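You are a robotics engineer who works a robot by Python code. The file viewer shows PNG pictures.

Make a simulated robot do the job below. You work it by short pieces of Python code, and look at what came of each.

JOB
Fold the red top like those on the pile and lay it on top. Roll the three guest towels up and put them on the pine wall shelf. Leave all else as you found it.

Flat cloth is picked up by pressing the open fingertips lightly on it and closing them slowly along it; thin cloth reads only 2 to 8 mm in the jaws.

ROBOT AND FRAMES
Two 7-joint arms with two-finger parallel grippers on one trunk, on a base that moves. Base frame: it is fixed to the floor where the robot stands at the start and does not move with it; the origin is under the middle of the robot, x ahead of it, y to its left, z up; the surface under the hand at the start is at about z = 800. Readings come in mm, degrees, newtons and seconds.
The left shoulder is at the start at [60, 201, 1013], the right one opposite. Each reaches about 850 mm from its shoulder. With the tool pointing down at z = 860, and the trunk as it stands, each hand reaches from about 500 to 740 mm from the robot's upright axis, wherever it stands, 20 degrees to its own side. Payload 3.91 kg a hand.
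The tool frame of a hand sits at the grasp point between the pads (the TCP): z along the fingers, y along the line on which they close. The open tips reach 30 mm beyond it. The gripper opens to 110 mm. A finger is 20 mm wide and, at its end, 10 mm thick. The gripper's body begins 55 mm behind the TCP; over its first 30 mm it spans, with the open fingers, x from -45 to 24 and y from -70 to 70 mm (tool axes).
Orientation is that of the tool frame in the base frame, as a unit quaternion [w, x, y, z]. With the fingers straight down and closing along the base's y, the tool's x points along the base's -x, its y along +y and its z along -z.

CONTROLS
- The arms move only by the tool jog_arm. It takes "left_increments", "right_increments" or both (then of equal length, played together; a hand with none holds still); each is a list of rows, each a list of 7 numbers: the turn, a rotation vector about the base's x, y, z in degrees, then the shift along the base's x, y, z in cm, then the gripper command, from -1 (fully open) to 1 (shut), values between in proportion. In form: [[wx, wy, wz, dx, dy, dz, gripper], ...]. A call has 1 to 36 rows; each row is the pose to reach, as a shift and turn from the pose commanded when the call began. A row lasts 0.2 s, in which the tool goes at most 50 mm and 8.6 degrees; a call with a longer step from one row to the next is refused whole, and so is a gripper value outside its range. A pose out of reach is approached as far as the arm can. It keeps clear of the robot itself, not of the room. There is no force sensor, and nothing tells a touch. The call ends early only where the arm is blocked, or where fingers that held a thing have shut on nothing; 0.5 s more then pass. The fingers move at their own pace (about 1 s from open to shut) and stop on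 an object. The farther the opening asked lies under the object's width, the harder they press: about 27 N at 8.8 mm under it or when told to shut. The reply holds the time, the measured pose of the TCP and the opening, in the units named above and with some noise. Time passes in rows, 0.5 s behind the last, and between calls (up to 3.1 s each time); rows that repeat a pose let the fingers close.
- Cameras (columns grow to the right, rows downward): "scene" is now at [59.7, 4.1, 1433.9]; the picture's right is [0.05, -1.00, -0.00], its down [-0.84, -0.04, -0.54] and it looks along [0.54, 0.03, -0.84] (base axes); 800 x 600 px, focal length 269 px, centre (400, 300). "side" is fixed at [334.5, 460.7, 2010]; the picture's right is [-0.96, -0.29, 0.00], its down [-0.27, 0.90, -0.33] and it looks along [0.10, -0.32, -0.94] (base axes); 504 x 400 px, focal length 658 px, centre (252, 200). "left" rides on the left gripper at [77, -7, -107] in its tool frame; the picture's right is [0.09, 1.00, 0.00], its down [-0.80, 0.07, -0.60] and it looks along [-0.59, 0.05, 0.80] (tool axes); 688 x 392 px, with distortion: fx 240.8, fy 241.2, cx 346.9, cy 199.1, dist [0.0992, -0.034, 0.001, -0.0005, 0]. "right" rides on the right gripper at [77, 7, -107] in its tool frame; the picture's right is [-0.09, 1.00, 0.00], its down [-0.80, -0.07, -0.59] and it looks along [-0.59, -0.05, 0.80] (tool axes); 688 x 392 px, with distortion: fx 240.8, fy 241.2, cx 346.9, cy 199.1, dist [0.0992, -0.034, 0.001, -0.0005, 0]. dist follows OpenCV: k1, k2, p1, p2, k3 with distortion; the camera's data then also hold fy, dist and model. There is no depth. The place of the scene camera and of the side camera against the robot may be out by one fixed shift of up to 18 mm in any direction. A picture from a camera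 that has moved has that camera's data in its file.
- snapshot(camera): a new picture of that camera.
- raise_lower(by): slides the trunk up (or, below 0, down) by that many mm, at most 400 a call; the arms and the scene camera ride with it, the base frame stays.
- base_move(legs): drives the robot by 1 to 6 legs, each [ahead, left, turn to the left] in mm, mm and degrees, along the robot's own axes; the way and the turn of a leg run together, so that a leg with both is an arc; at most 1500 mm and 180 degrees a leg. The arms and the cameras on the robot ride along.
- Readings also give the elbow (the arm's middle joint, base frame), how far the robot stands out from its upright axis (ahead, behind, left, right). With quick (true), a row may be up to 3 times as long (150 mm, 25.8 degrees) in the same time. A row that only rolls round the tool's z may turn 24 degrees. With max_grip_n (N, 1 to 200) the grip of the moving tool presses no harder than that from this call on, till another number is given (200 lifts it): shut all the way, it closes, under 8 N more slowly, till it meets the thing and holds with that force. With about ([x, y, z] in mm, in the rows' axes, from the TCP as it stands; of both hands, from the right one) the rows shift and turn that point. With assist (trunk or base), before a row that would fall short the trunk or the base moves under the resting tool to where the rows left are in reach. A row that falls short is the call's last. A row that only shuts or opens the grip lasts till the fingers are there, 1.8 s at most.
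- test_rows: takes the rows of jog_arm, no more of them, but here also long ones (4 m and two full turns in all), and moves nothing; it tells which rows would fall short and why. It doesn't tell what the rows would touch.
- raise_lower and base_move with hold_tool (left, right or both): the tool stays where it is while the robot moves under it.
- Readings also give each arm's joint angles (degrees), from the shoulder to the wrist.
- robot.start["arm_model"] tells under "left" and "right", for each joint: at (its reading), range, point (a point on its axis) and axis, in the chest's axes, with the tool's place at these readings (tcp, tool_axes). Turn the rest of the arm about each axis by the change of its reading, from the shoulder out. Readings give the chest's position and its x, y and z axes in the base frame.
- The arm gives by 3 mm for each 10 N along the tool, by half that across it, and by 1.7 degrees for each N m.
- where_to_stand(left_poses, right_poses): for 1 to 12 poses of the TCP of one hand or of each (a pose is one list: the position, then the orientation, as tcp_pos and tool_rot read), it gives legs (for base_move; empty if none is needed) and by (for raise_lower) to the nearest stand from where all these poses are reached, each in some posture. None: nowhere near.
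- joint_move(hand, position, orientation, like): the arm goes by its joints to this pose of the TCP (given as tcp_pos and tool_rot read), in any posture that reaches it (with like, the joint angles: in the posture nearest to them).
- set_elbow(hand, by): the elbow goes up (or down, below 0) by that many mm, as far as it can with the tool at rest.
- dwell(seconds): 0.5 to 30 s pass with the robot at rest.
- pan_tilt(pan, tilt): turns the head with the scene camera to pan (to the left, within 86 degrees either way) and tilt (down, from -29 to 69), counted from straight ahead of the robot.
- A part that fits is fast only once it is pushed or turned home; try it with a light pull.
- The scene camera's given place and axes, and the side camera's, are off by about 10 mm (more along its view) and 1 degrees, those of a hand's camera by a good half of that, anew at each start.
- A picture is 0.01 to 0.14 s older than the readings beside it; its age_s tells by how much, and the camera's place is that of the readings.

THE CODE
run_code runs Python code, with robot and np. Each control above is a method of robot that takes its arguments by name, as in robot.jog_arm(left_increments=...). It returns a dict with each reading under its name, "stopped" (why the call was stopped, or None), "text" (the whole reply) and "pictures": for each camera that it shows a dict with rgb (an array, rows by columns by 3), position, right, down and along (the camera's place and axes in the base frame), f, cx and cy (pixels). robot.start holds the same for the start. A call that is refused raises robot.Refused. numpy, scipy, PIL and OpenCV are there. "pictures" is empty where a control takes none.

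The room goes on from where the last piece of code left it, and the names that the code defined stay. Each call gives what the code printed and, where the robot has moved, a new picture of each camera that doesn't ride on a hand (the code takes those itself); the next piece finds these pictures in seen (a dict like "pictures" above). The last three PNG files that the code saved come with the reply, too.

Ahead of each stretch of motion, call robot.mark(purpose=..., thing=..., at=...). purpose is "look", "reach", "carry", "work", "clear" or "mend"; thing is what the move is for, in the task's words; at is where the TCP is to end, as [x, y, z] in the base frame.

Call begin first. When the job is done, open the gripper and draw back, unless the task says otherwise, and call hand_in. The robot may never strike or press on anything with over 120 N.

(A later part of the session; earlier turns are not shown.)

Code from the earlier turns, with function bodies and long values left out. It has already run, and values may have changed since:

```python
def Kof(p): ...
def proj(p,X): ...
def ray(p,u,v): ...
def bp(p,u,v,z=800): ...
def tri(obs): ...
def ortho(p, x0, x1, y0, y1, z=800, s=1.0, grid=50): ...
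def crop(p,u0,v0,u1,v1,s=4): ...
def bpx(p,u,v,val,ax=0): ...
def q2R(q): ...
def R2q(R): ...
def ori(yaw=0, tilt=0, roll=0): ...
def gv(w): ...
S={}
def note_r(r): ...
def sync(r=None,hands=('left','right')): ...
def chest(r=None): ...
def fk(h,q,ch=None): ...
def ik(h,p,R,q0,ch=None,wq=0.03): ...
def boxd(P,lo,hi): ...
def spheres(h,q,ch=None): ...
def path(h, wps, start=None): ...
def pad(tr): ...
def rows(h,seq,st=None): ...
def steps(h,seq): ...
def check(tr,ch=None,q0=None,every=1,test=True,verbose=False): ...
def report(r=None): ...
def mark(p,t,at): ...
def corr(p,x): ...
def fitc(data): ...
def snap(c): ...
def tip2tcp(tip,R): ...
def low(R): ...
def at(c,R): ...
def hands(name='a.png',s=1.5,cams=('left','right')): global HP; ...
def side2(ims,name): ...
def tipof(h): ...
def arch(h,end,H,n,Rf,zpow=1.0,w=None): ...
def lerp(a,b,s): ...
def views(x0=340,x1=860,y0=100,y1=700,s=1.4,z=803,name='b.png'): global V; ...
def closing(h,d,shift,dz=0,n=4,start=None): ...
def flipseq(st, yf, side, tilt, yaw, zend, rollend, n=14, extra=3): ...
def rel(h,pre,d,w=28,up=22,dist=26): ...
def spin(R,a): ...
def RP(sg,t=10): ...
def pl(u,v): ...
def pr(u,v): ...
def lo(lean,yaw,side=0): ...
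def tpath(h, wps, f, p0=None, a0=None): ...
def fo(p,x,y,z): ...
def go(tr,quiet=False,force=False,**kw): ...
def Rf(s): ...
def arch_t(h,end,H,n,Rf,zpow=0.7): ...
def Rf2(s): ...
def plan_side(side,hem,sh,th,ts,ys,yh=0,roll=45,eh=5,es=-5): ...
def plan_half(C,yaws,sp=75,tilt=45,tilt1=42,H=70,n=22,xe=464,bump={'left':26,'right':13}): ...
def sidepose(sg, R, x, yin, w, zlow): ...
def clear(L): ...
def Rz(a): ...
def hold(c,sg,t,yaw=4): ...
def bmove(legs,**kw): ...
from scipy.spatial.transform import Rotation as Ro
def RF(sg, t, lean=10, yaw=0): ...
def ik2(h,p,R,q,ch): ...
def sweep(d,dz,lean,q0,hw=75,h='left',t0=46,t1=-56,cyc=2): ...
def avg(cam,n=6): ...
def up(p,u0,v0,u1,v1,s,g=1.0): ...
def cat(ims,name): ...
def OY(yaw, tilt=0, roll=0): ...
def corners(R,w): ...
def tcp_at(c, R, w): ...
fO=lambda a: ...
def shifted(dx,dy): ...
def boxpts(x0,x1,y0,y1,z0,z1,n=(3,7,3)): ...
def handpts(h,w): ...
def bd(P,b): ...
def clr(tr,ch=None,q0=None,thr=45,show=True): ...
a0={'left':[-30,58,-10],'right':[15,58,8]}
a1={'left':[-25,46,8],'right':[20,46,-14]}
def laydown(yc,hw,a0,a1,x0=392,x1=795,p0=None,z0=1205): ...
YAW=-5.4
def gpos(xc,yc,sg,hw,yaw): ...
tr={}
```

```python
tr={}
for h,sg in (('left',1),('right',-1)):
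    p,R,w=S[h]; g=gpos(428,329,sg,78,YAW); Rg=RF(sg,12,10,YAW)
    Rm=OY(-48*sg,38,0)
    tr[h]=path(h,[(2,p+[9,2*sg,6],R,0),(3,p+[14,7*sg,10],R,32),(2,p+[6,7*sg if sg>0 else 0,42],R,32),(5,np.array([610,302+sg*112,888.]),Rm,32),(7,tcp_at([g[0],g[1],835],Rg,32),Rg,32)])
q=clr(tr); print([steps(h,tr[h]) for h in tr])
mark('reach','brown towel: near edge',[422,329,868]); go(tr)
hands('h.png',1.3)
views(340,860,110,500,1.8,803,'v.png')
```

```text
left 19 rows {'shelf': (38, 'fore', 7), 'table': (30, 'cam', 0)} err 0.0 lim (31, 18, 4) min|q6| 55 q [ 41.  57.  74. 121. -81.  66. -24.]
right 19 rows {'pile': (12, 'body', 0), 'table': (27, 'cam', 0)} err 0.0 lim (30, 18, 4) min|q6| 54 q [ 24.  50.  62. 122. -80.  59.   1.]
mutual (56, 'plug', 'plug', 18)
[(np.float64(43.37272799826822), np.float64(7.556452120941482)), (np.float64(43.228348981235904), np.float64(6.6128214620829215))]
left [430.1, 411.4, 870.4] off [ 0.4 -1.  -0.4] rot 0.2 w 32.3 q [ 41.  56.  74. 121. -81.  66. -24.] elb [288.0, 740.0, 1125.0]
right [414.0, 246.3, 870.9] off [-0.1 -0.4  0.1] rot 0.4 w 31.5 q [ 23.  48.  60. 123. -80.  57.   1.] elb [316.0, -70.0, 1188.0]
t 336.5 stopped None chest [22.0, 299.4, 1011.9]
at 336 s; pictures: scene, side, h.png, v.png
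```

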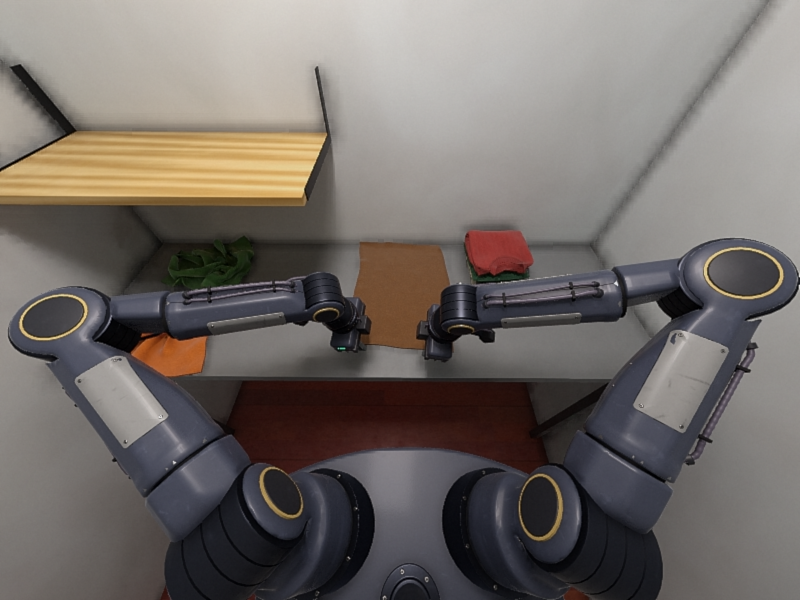

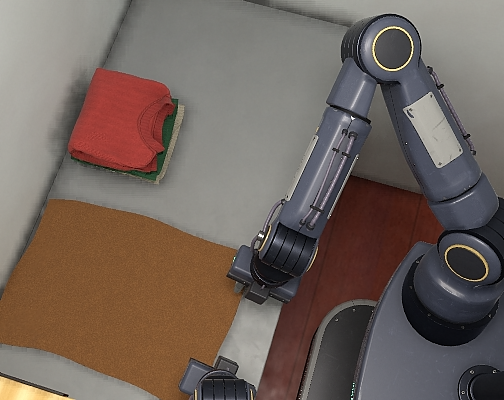

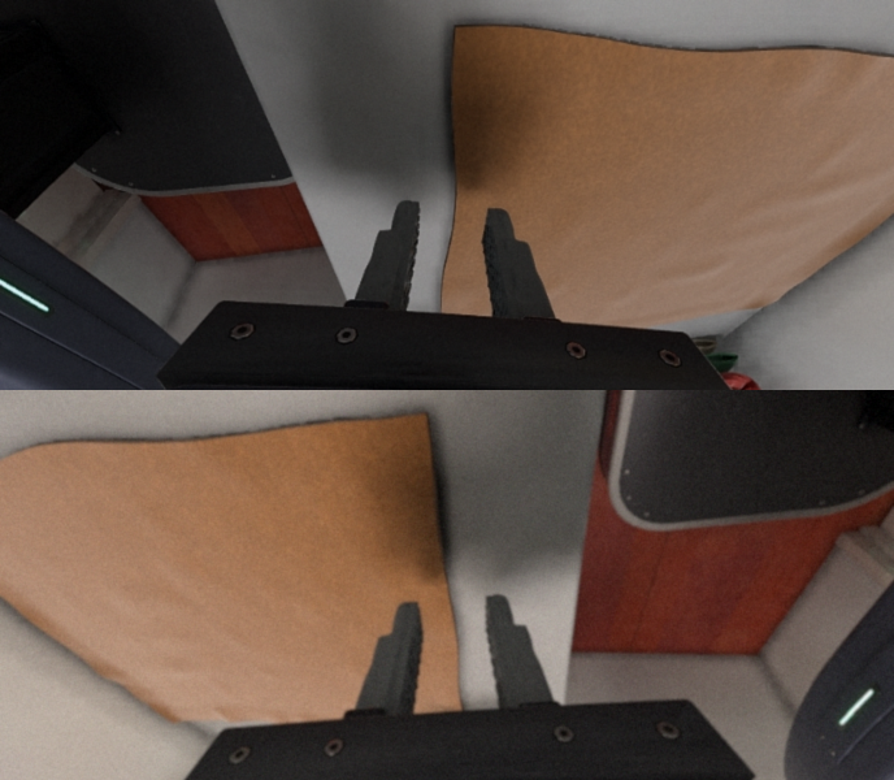

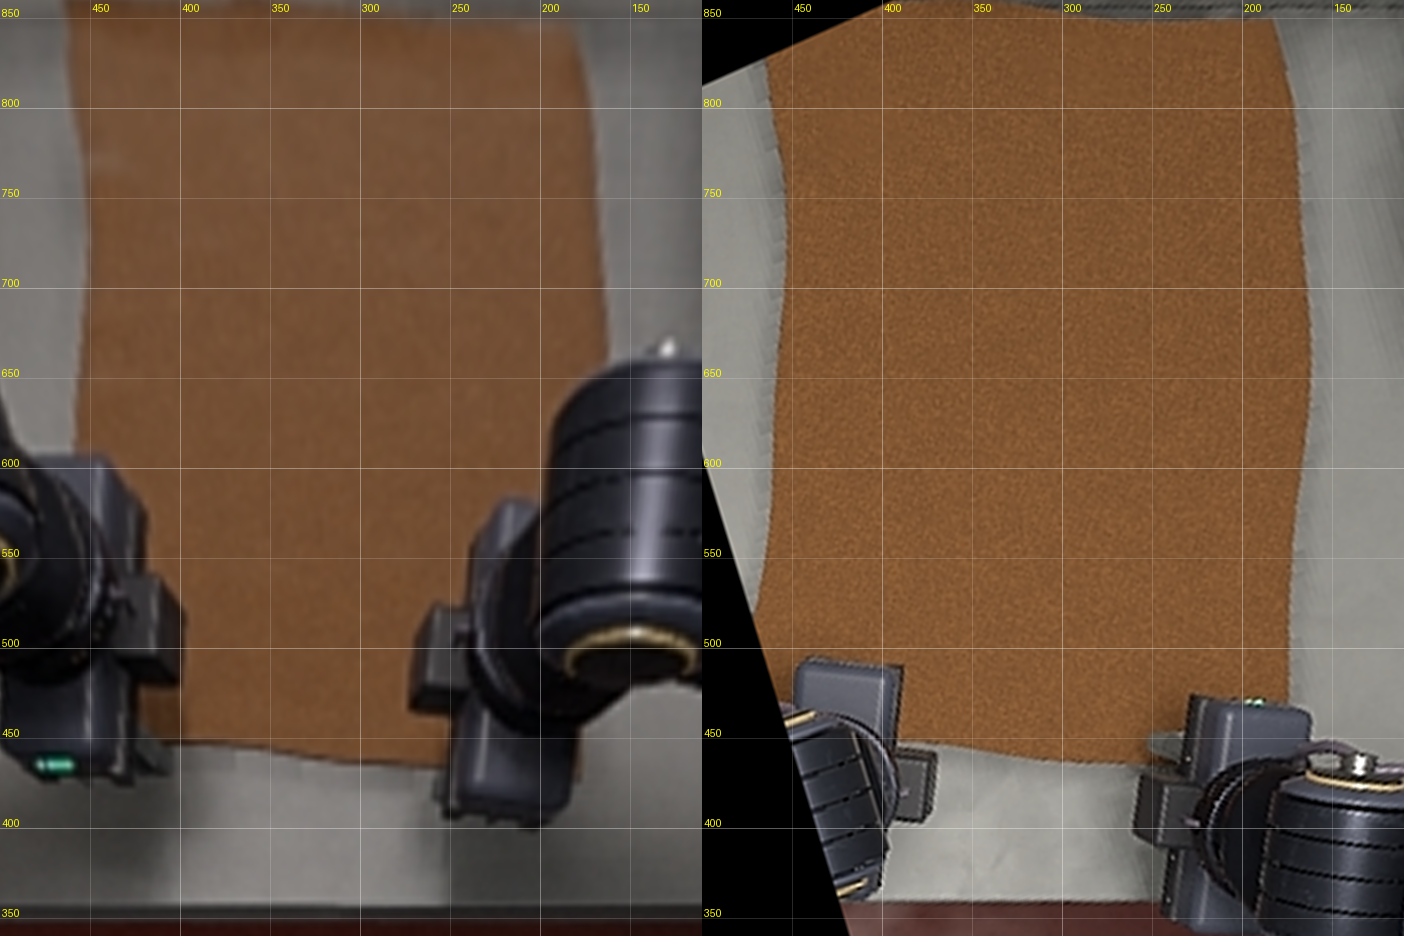

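```python
def ismask(rgb,col):
    a=rgb.astype(float); r,g,b=a[...,0],a[...,1],a[...,2]
    if col=='green': return (g>1.12*r)&(g>1.2*b)
    return (r>1.3*g)&(g>1.15*b)
def edge_x(p,y,col,z=803,x0=362,x1=620):
    xs=np.arange(x0,x1,0.5); U=np.array([proj(p,np.array([x,y,z])) for x in xs])[:,:2]
    m=ismask(p['rgb'],col); ok=(U[:,0]>=0)&(U[:,0]<m.shape[1]-1)&(U[:,1]>=0)&(U[:,1]<m.shape[0]-1)
    v=np.array([ok[i] and m[int(round(U[i,1])),int(round(U[i,0]))] for i in range(len(xs))])
    c=np.convolve(v,np.ones(10),'valid')>=10
    return xs[np.argmax(c)] if c.any() else None
for y in (470,440,407,380): print(y,edge_x(HP['left'],y,'brown'))
for y in (280,251,220,190): print(y,edge_x(HP['right'],y,'brown'))
side2([ortho(HP['left'],390,540,330,500,803,4,20),ortho(HP['right'],390,540,160,330,803,4,20)],'a.png')
```

```text
470 445.0
440 444.0
407 446.0
380 445.5
280 434.0
251 433.0
220 430.0
190 425.5
at 336 s; pictures: a.png
```

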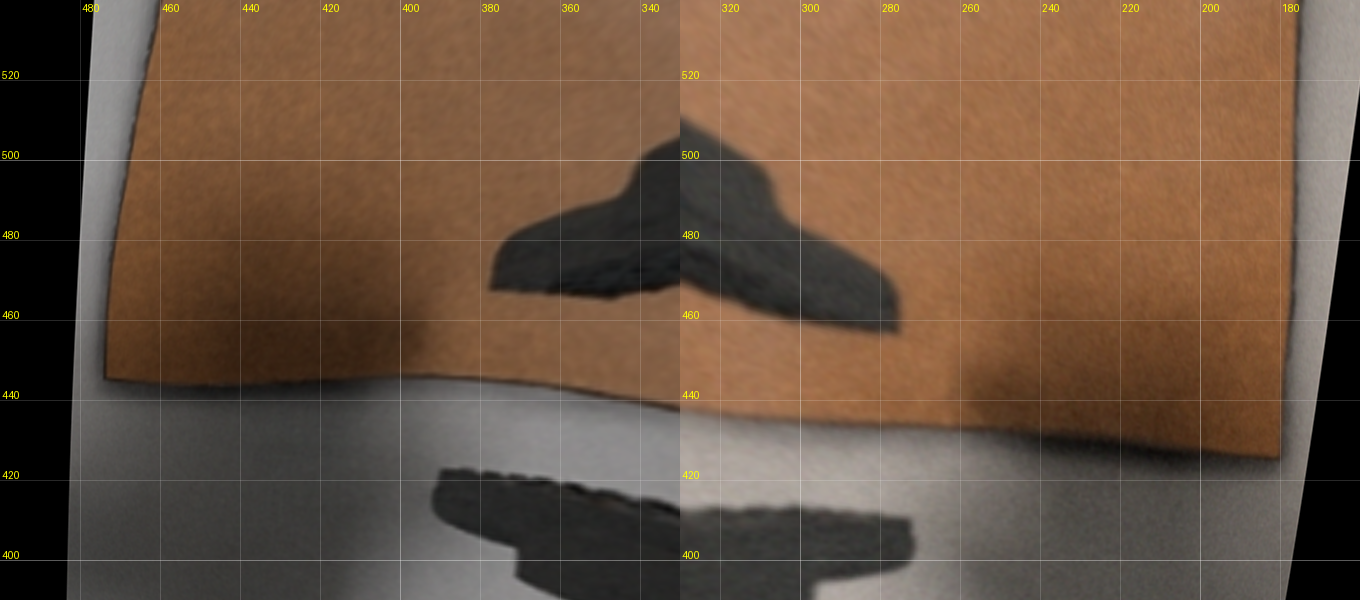

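```python
from scipy.interpolate import PchipInterpolator as PI
SG={'left':1,'right':-1}
def fseq(h,keys,start):
    # keys: (n, x,y,z(tip centre), pitch, lean, yaw, width); start: same 7 values
    T=np.cumsum([0]+[k[0] for k in keys]); A=np.array([start]+[k[1:] for k in keys],float)
    t=np.arange(1,T[-1]+1); B=PI(T,A[:,:6])(t); W=np.interp(t,T,A[:,6]); out=[]
    for b,w in zip(B,W):
        R=RF(SG[h],b[3],b[4],b[5]); out.append((tip2tcp(b[:3],R),R,0. if w<12.5 else float(w)))
    return out,list(A[-1])
def zc(zlow,t,lean,w):
    R=RF(1,t,lean); return zlow-(corners(R,w)[:,2].min()-R.apply([0,0,30.])[2])
K={h:list(tipof(h))+[12,10,YAW,32] for h in SG}
def run(keys,purpose,thing,dry=False,**kw):
    global tr
    tr={};Kn={}
    for h in SG: tr[h],Kn[h]=fseq(h,keys[h],K[h])
    if dry:
        clr(tr,thr=30); print([np.round(steps(h,tr[h]),1) for h in tr]); return
    mark(purpose,thing,((tr['left'][-1][0]+tr['right'][-1][0])/2).round().tolist()); go(tr,**kw); K.update(Kn)
xe={'left':446,'right':432.5}; yy={'left':407,'right':247}
k1={}
for h,sg in SG.items():
    x=xe[h]; y=yy[h]; z0=zc(799.3,4,5,32); z1=zc(799.3,4,5,4); y2=319+80*sg
    k1[h]=[(2,x+12,y,z0+12,4,5,-3,32),(2,x+12,y,z0,4,5,-3,32),(4,x+20,y,z1+.5,4,5,-3,13),(1,x+22,y,z1,4,5,-3,0),(2,x+22,y,z1,4,5,-3,0),
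           (4,412,y2,828,-4,6,0,0),(6,446,y2,821,-50,8,0,0)]
run(k1,'work','brown towel: start the roll',dry=True)
run(k1,'work','brown towel: start the roll')
hands('h.png',1.5)
```

```text
left 21 rows {'table': (19, 'body', 20)} err 0.0 lim (2, 20, 6) min|q6| 71 q [ 21.  82.  62.  64. -45. 113. -40.]
right 21 rows {'table': (19, 'body', 20)} err 0.0 lim (6, 20, 6) min|q6| 62 q [ 16.  81.  57.  63. -39. 109. -40.]
mutual (38, 'plug', 'plug', 1)
[array([24. , 10.7]), array([25. , 10.7])]
Traceback (most recent call last):
  File "code108", line 27, in <module>
    run(k1,'work','brown towel: start the roll')
    ~~~^^^^^^^^^^^^^^^^^^^^^^^^^^^^^^^^^^^^^^^^^
  File "code108", line 19, in run
    mark(purpose,thing,((tr['left'][-1][0]+tr['right'][-1][0])/2).round().tolist()); go(tr,**kw); K.update(Kn)
                                                                                     ~~^^^^^^^^^
  File "code48", line 6, in go
    if not kw.get('quick') and (a>50 or b>8.6): raise RuntimeError(f'step {h} {a} {b}')
                                                ^^^^^^^^^^^^^^^^^^^^^^^^^^^^^^^^^^^^^^^
RuntimeError: step left 24.013099578264203 10.675122381284321
at 336 s; pictures: none, as the robot has not moved
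```

```python
from scipy.spatial.transform import Slerp
def dens(tr):
    n=max(map(len,tr.values())); tr={h:list(s)+[s[-1]]*(n-len(s)) for h,s in tr.items()}; out={h:[] for h in tr}
    for i in range(n):
        pr={h:(tr[h][i-1] if i else S[h]) for h in tr}
        m=max(max(np.linalg.norm(tr[h][i][0]-pr[h][0])/49.5,np.degrees((tr[h][i][1]*pr[h][1].inv()).magnitude())/8.5) for h in tr); m=max(1,int(np.ceil(m)))
        for h in tr:
            sl=Slerp([0,1],Ro.concatenate([pr[h][1],tr[h][i][1]]))
            for j in range(1,m+1): out[h].append((pr[h][0]+(tr[h][i][0]-pr[h][0])*j/m,sl(j/m),tr[h][i][2]))
    return out
def run(keys,purpose,thing,dry=False,**kw):
    global tr
    tr={};Kn={}
    for h in SG: tr[h],Kn[h]=fseq(h,keys[h],K[h])
    st=[np.round(steps(h,tr[h]),1) for h in tr]; tr=dens(tr)
    if dry:
        clr(tr,thr=30); print(st); return
    mark(purpose,thing,((tr['left'][-1][0]+tr['right'][-1][0])/2).round().tolist()); go(tr,**kw); K.update(Kn)
for h,sg in SG.items():
    y2=319+80*sg
    k1[h][-2:]=[(4,412,y2,828,-12,6,0,0),(6,446,y2,821,-48,8,0,0)]
run(k1,'work','brown towel: start the roll',dry=True)
run(k1,'work','brown towel: start the roll')
hands('h.png',1.5)
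```

```text
left 21 rows {'table': (23, 'body', 20)} err 0.0 lim (4, 20, 6) min|q6| 71 q [ 21.  81.  62.  66. -45. 111. -40.]
right 21 rows {'table': (23, 'body', 20)} err 0.0 lim (8, 20, 6) min|q6| 62 q [ 17.  80.  57.  65. -40. 107. -39.]
mutual (38, 'plug', 'plug', 1)
[array([24.,  7.]), array([25.,  7.])]
left [468.7, 402.1, 840.7] off [ 0.6 -1.1 -0.2] rot 0.1 w 4.2 q [ 19.  78.  56.  66. -40. 108. -43.] elb [388.0, 632.0, 1042.0]
right [467.7, 234.9, 840.9] off [-0.4  0.1  0. ] rot 0.2 w 5.3 q [ 17.  79.  56.  66. -39. 106. -39.] elb [400.0, -11.0, 1041.0]
t 346.4 stopped None chest [22.8, 299.3, 1010.9]
at 346 s; pictures: scene, side, h.png
```

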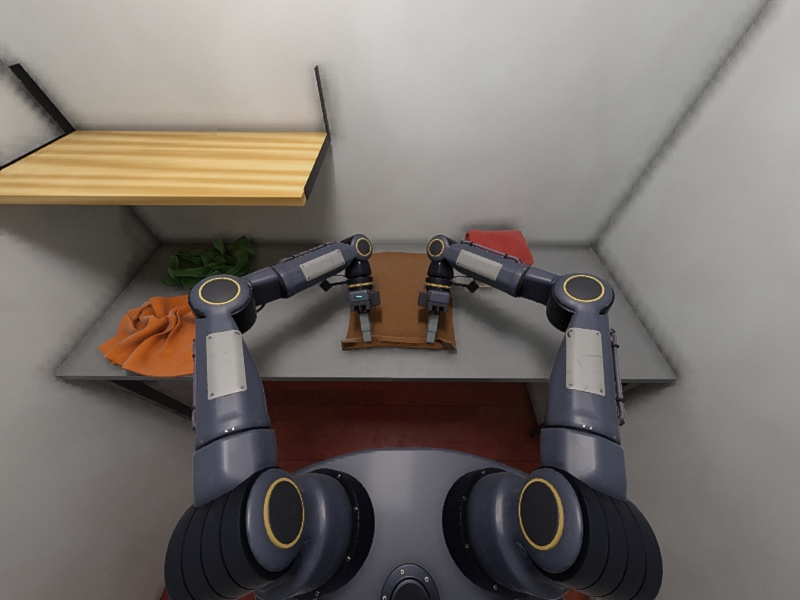

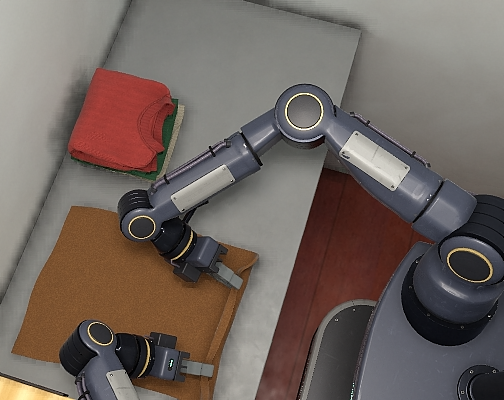

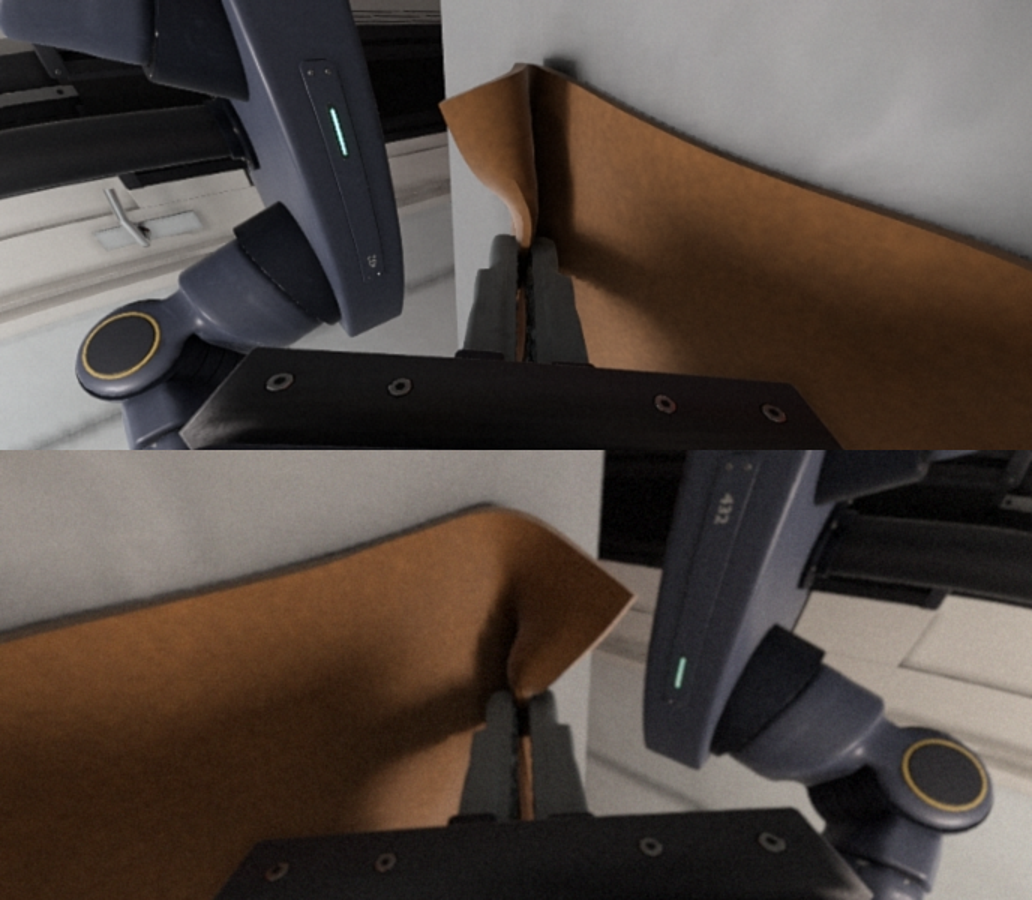

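```python
PS=avg('side',4); PC=avg('scene',4); PL=avg('left',3); PR=avg('right',3)
cat([up(PS,170,235,280,400,6,.7),up(PC,330,310,470,365,7,.7)],'a.png')
cat([up(PL,280,30,420,200,5,.6),up(PR,290,25,440,195,5,.6)],'b.png')
```

```text
at 346 s; pictures: a.png, b.png
```

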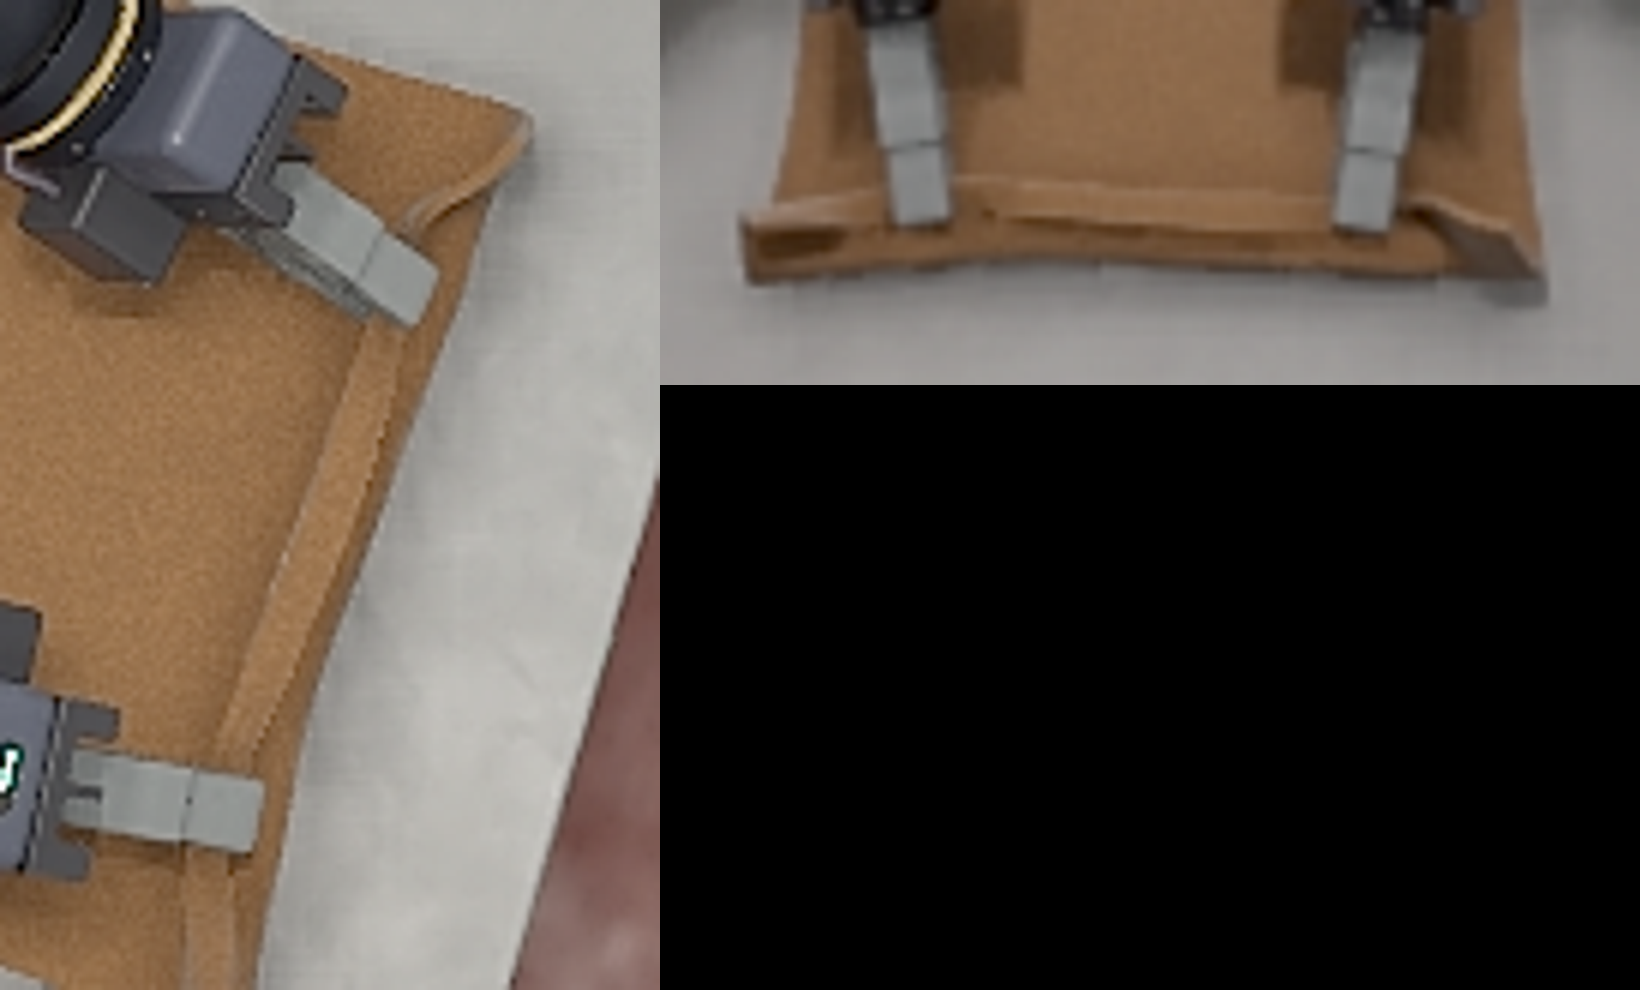

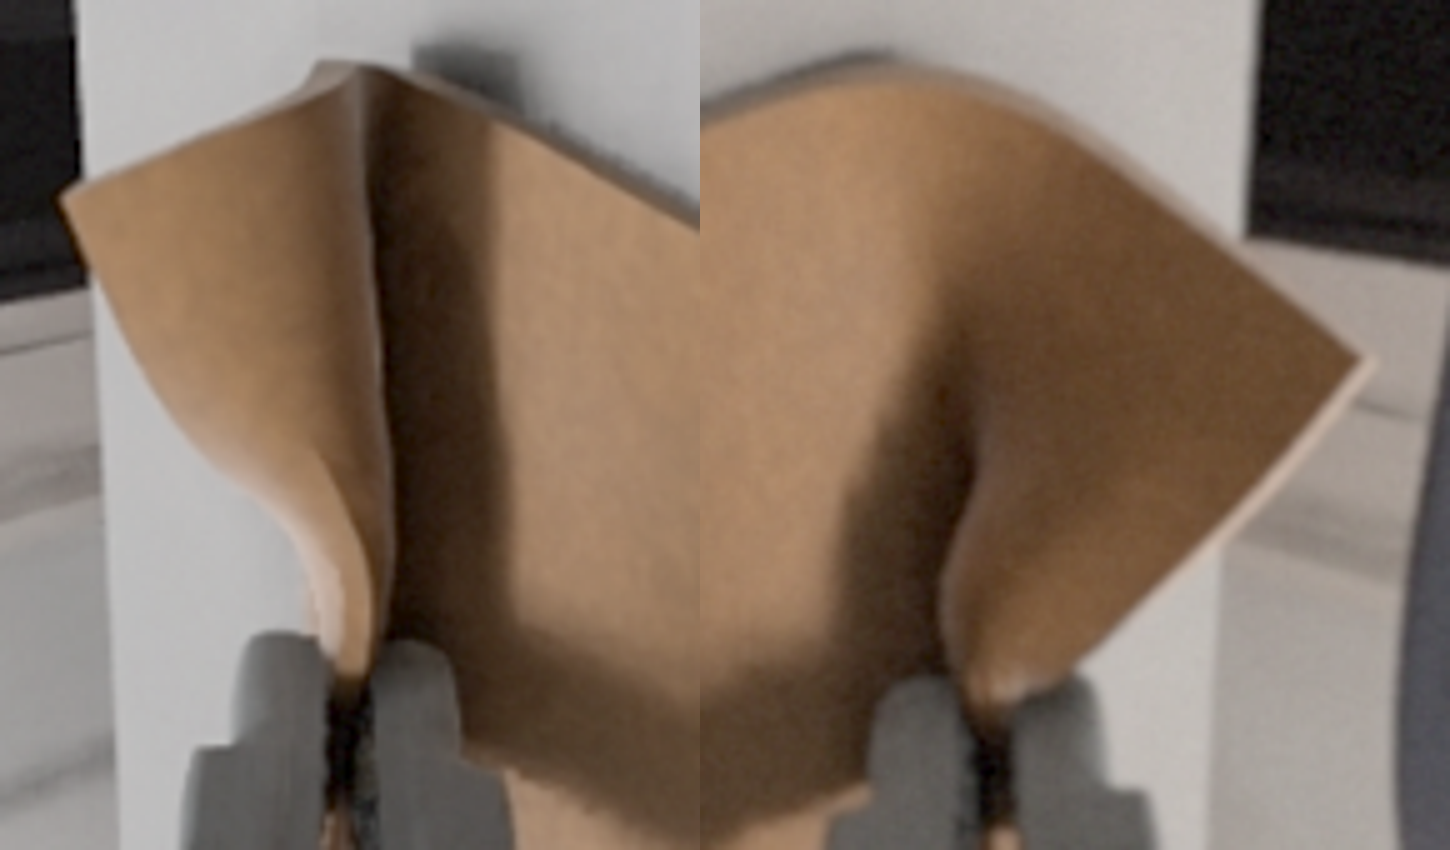

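```python
k={h:[(2,470,319+81*sg,829,-45,8,0,0),(3,500,319+82*sg,820,-42,8,0,0)] for h,sg in SG.items()}
run(k,'work','brown towel: start the roll',dry=True)
run(k,'work','brown towel: start the roll')
def look(u=(170,235,280,400)):
    global PS,PC,PL,PR
    PS=avg('side',3); PC=avg('scene',3); PL=avg('left',2); PR=avg('right',2)
    cat([up(PS,150,225,290,400,5,.7),up(PC,330,290,470,375,7,.7)],'a.png')
    cat([up(PL,200,0,500,230,3,.6),up(PR,190,0,490,230,3,.6)],'b.png')
look()
```

```text
left 5 rows {} err 0.0 lim (4, 4, 6) min|q6| 99 q [ 15.  79.  55.  53. -45. 111. -50.]
right 5 rows {} err 0.0 lim (6, 3, 6) min|q6| 99 q [ 12.  80.  55.  53. -44. 109. -47.]
mutual (52, 'plug', 'plug', 0)
[array([13.5,  1.6]), array([13.5,  1.6])]
left [520.7, 403.6, 841.3] off [ 0.8 -1.6 -0.8] rot 0.3 w 4.2 q [ 13.  78.  51.  54. -42. 109. -51.] elb [398.0, 601.0, 1054.0]
right [520.0, 232.7, 841.6] off [ 0.1 -0.1 -0.5] rot 0.3 w 5.3 q [ 12.  80.  54.  53. -43. 108. -46.] elb [408.0, 17.0, 1044.0]
t 347.9 stopped None chest [23.1, 299.3, 1012.2]
at 348 s; pictures: scene, side, a.png, b.png
```

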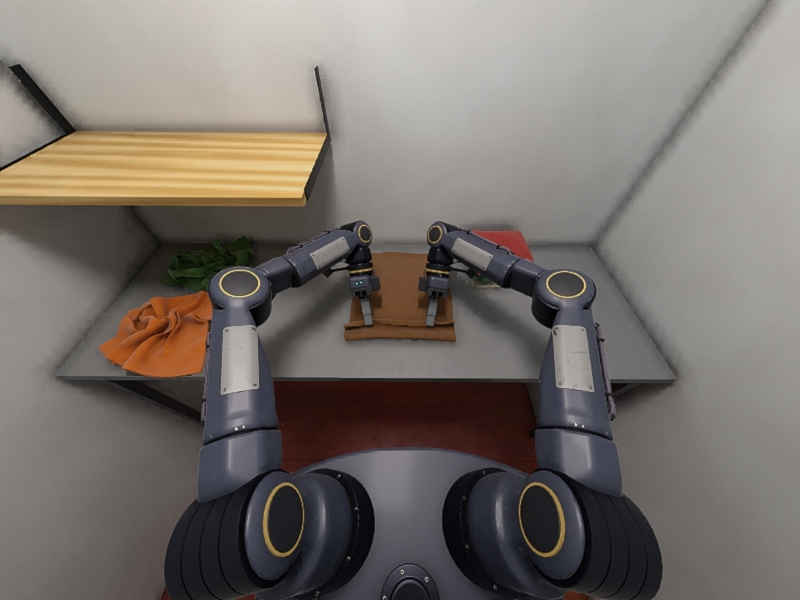

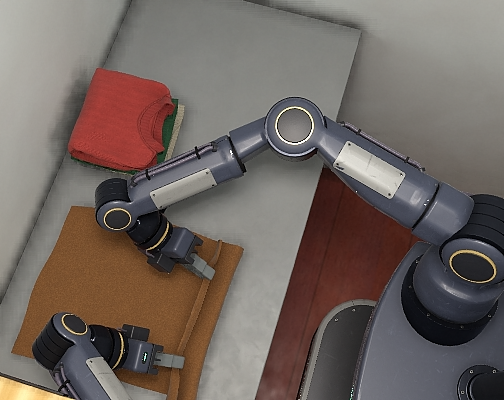

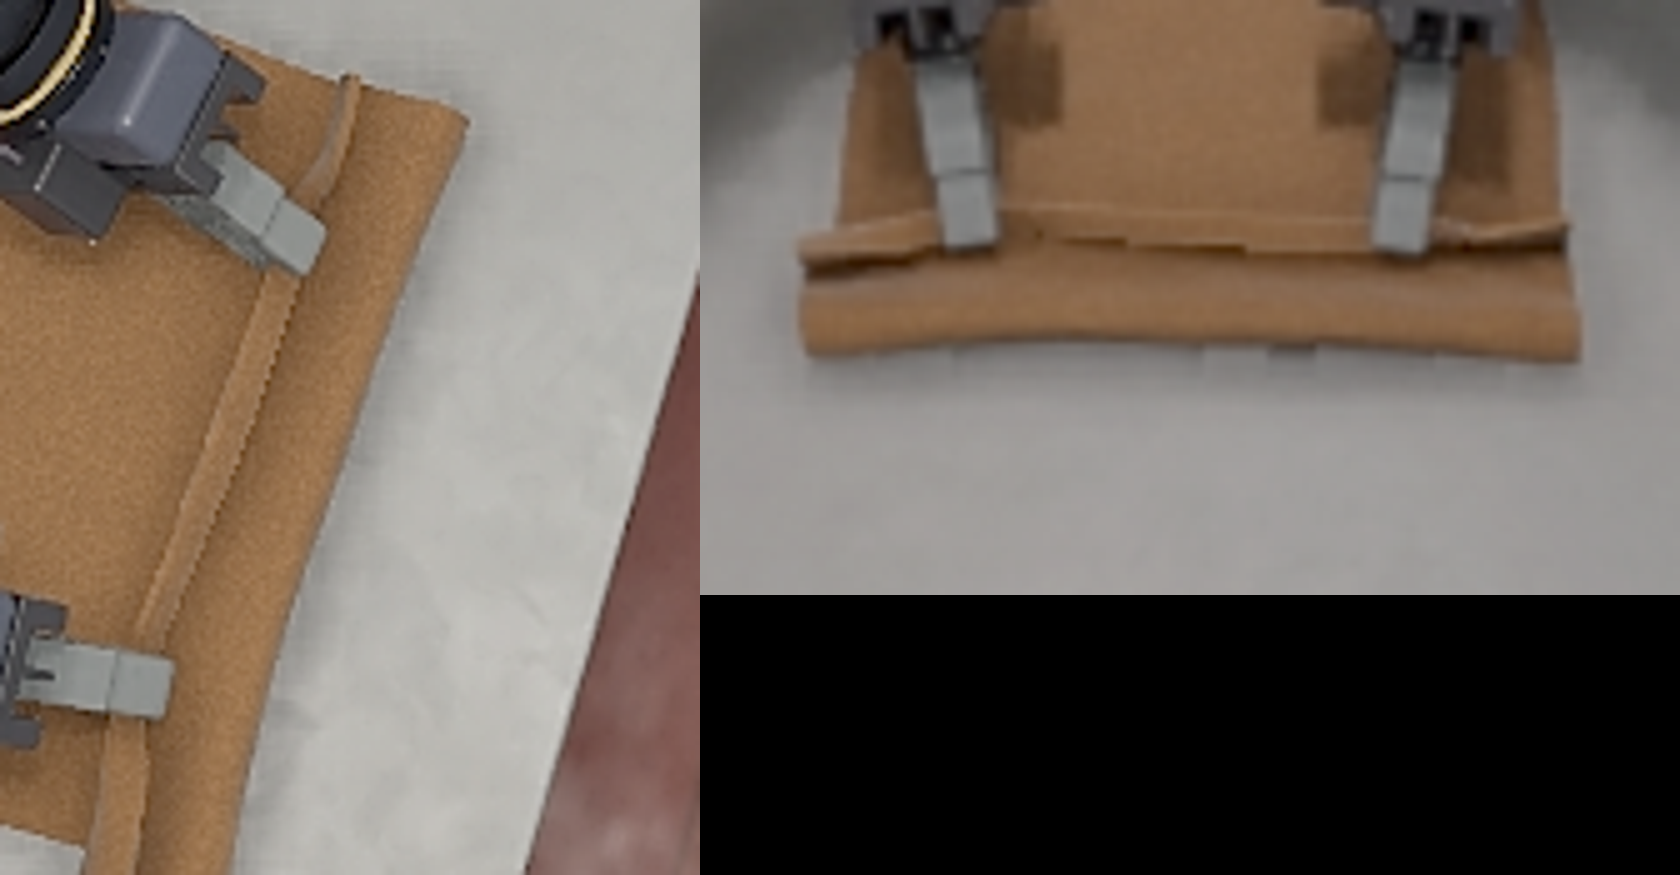

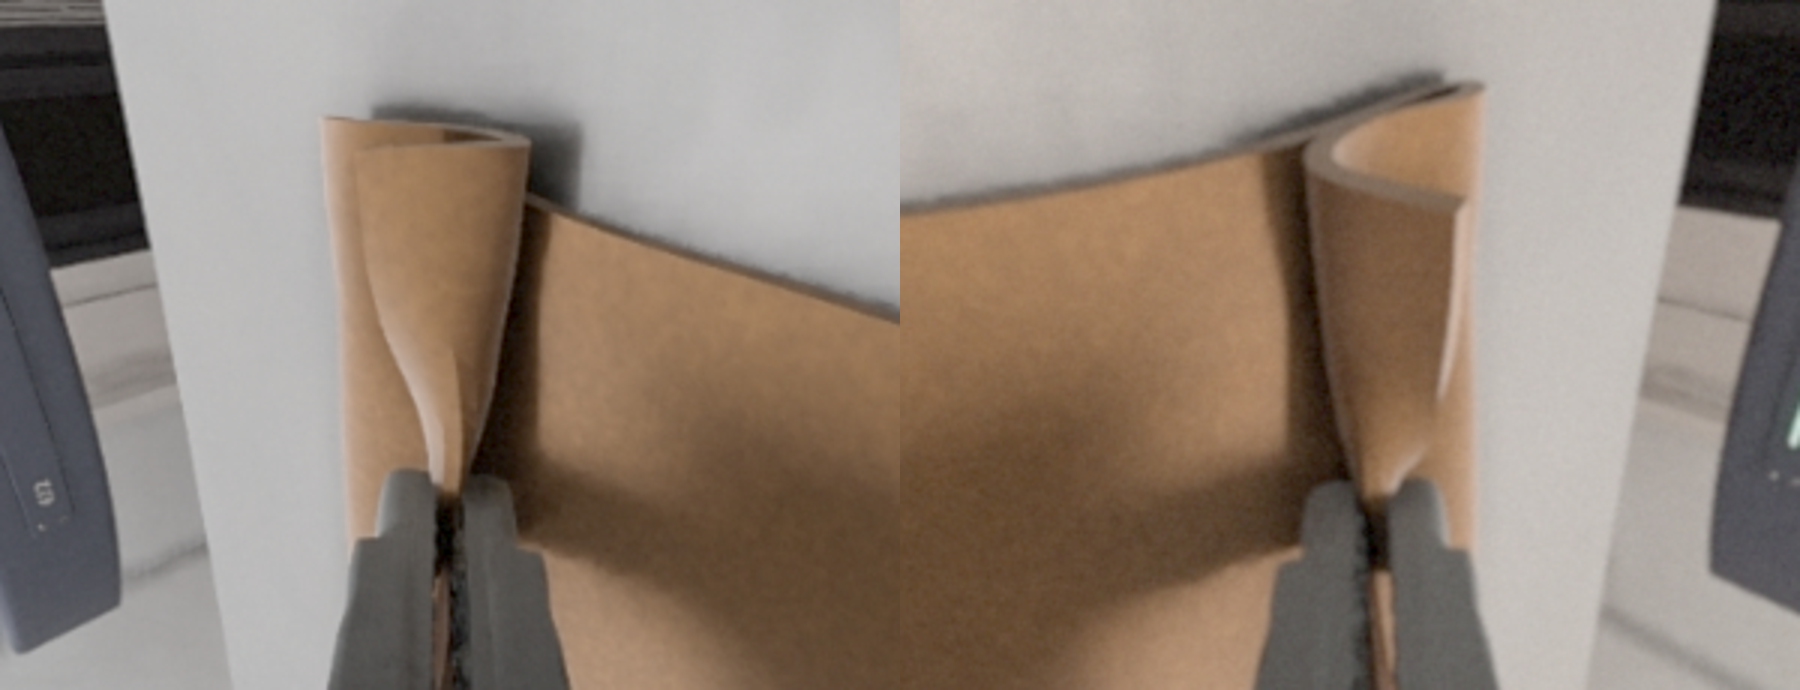

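```python
k={h:[(1,502,319+82*sg,823,-42,8,0,14),(2,506,319+82*sg,826,-40,8,0,24),(3,532,319+82*sg,842,-28,8,0,26),(3,515,319+80*sg,868,-8,10,0,40),(3,482,319+78*sg,860,12,14,0,48)] for h,sg in SG.items()}
run(k,'work','brown towel: roll',dry=True)
run(k,'work','brown towel: roll'); look()
```

```text
left 12 rows {'shelf': (-10, 'fore', 7), 'brk1a': (22, 'wrist', 7)} err 0.0 lim (5, 0, 6) min|q6| 53 q [ 33.  47.  61. 112. -68.  53. -30.]
right 12 rows {} err 0.0 lim (6, 0, 6) min|q6| 57 q [ 29.  51.  63. 111. -72.  57. -22.]
mutual (55, 'plug', 'plug', 5)
[array([17.5,  7.1]), array([17.5,  7.1])]
left [476.6, 403.1, 887.8] off [ 0.7 -1.2 -0.7] rot 0.3 w 48.6 q [ 32.  46.  59. 112. -67.  52. -30.] elb [281.9, 704.0, 1190.0]
right [475.6, 233.6, 888.5] off [-0.3 -0.1  0. ] rot 0.3 w 48.6 q [ 28.  50.  62. 111. -72.  56. -22.] elb [312.0, -90.0, 1173.0]
t 351.0 stopped None chest [22.0, 299.3, 1011.6]
at 351 s; pictures: scene, side, a.png, b.png
```

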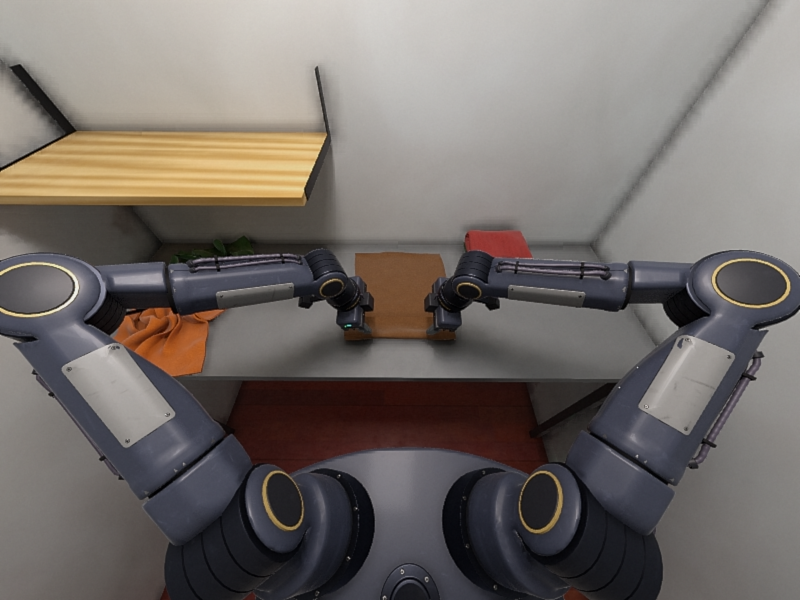

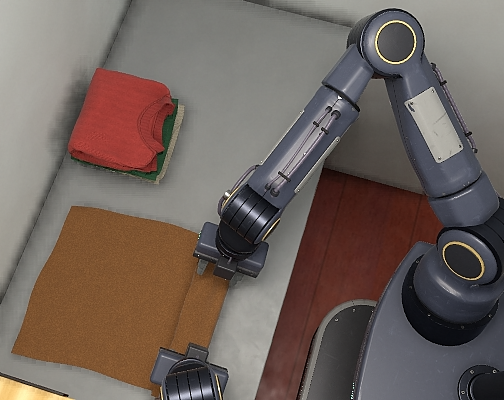

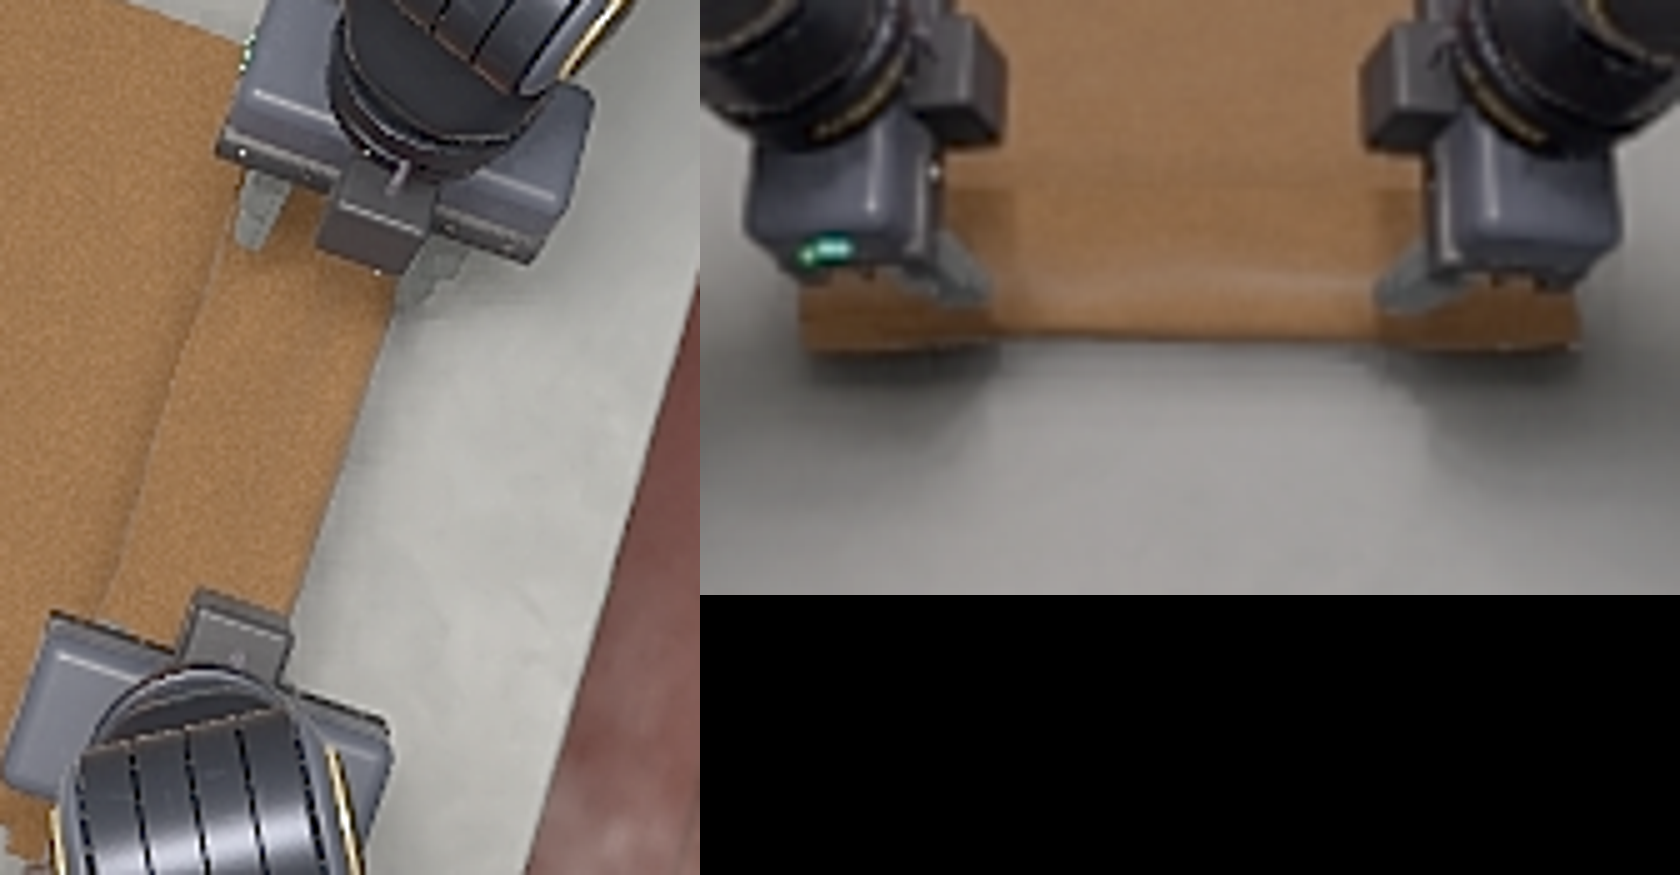

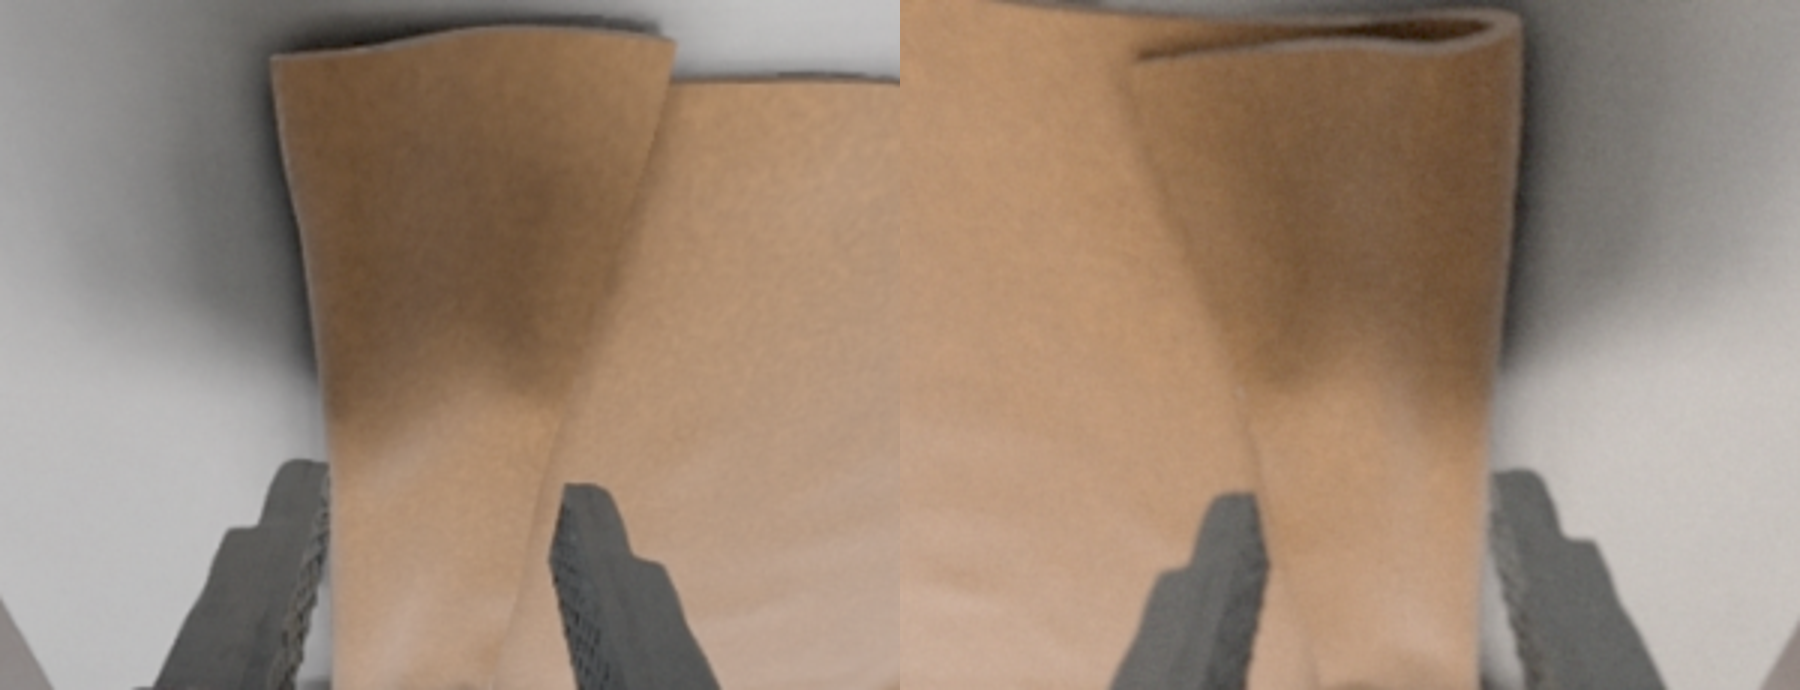

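```python
for y in (460,430,400,380): print(y,edge_x(PL,y,'brown',809))
for y in (260,240,210,185): print(y,edge_x(PR,y,'brown',809))
print(tri([(PR,190+(1520-900)/3,25/3),(PC,330+(1578-700)/7,290+335/7)]), bp(PR,190+(1135-900)/3,62/3,808), bp(PL,200+675/3,42/3,808))
import io,contextlib
def gate(tr,minc=4,**kw):
    s=io.StringIO()
    with contextlib.redirect_stdout(s): clr(tr,thr=30,**kw)
    t=s.getvalue(); print(t,end='')
    import re
    v=[int(x) for x in re.findall(r"\((-?\d+), '",t)]; e=[float(x) for x in re.findall(r"err ([\d.]+)",t)]
    if (v and min(v)<minc) or max(e)>4: raise RuntimeError('clearance or reach too small; not run')
def run(keys,purpose,thing,dry=False,minc=4,**kw):
    global tr
    tr={};Kn={}
    for h in SG: tr[h],Kn[h]=fseq(h,keys[h],K[h])
    st=[np.round(steps(h,tr[h]),1) for h in tr]; tr=dens(tr); gate(tr,minc)
    if dry: print(st); return
    mark(purpose,thing,((tr['left'][-1][0]+tr['right'][-1][0])/2).round().tolist()); go(tr,**kw); K.update(Kn)
xa={'left':465,'right':464}; k={}
for h,sg in SG.items():
    x=xa[h]; y=318+78*sg; y2=312+78*sg
    k[h]=[(3,x+11,y,zc(812,12,6,32),12,6,0,32),(2,x+11,y,zc(799.6,12,6,32),12,6,0,32),(4,x+19,y,808,-8,6,0,13),(1,x+21,y,809,-10,6,0,0),(2,x+21,y,809,-10,6,0,0),
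          (4,402,y2,829,-18,6,0,0),(5,458,y2,825,-48,8,0,0)]
run(k,'work','brown towel: roll',dry=True)
```

```text
460 470.0
430 460.0
400 462.5
380 463.0
260 462.5
240 461.5
210 459.5
185 458.0
(array([458.3, 170.8, 819.3]), [0.2, 0.2]) [533.0624872  176.55245911 808.        ] [532.90094557 463.09100434 808.        ]
left 21 rows {'table': (27, 'body', 20)} err 0.0 lim (7, 20, 6) min|q6| 53 q [ 15.  77.  51.  61. -37. 108. -46.]
right 21 rows {'table': (27, 'body', 20)} err 0.0 lim (7, 20, 6) min|q6| 57 q [ 15.  79.  55.  61. -39. 108. -42.]
mutual (38, 'plug', 'plug', 15)
[array([28.8,  7.9]), array([28.5,  7.9])]
at 351 s; pictures: none, as the robot has not moved
```

```python
xa={'left':462.5,'right':461.5}; k={}
for h,sg in SG.items():
    x=xa[h]; y=318+78*sg; y2=313+78*sg
    k[h]=[(3,x+11,y,zc(812,12,6,32),12,6,0,32),(2,x+11,y,zc(799.6,12,6,32),12,6,0,32),(4,x+19,y,808,-8,6,0,13),(1,x+21,y,809,-10,6,0,0),(2,x+21,y,809,-10,6,0,0),
          (4,402,y2,829,-18,6,0,0),(5,458,y2,825,-48,8,0,0)]
run(k,'work','brown towel: roll'); look()
```

```text
left 21 rows {'table': (27, 'body', 20)} err 0.0 lim (7, 20, 6) min|q6| 53 q [ 15.  77.  51.  62. -37. 108. -46.]
right 21 rows {'table': (27, 'body', 20)} err 0.0 lim (7, 20, 6) min|q6| 57 q [ 15.  79.  55.  61. -39. 108. -42.]
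mutual (38, 'plug', 'plug', 15)
left [480.1, 394.1, 844.5] off [ 0.  -1.1 -0.4] rot 0.3 w 4.9 q [ 15.  76.  49.  62. -36. 107. -47.] elb [393.0, 613.0, 1061.0]
right [479.1, 230.9, 845.1] off [-1.   0.1  0.2] rot 0.3 w 4.2 q [ 15.  78.  53.  62. -37. 107. -43.] elb [402.0, -3.0, 1050.0]
t 355.8 stopped None chest [22.6, 299.3, 1011.6]
at 356 s; pictures: scene, side, a.png, b.png
```

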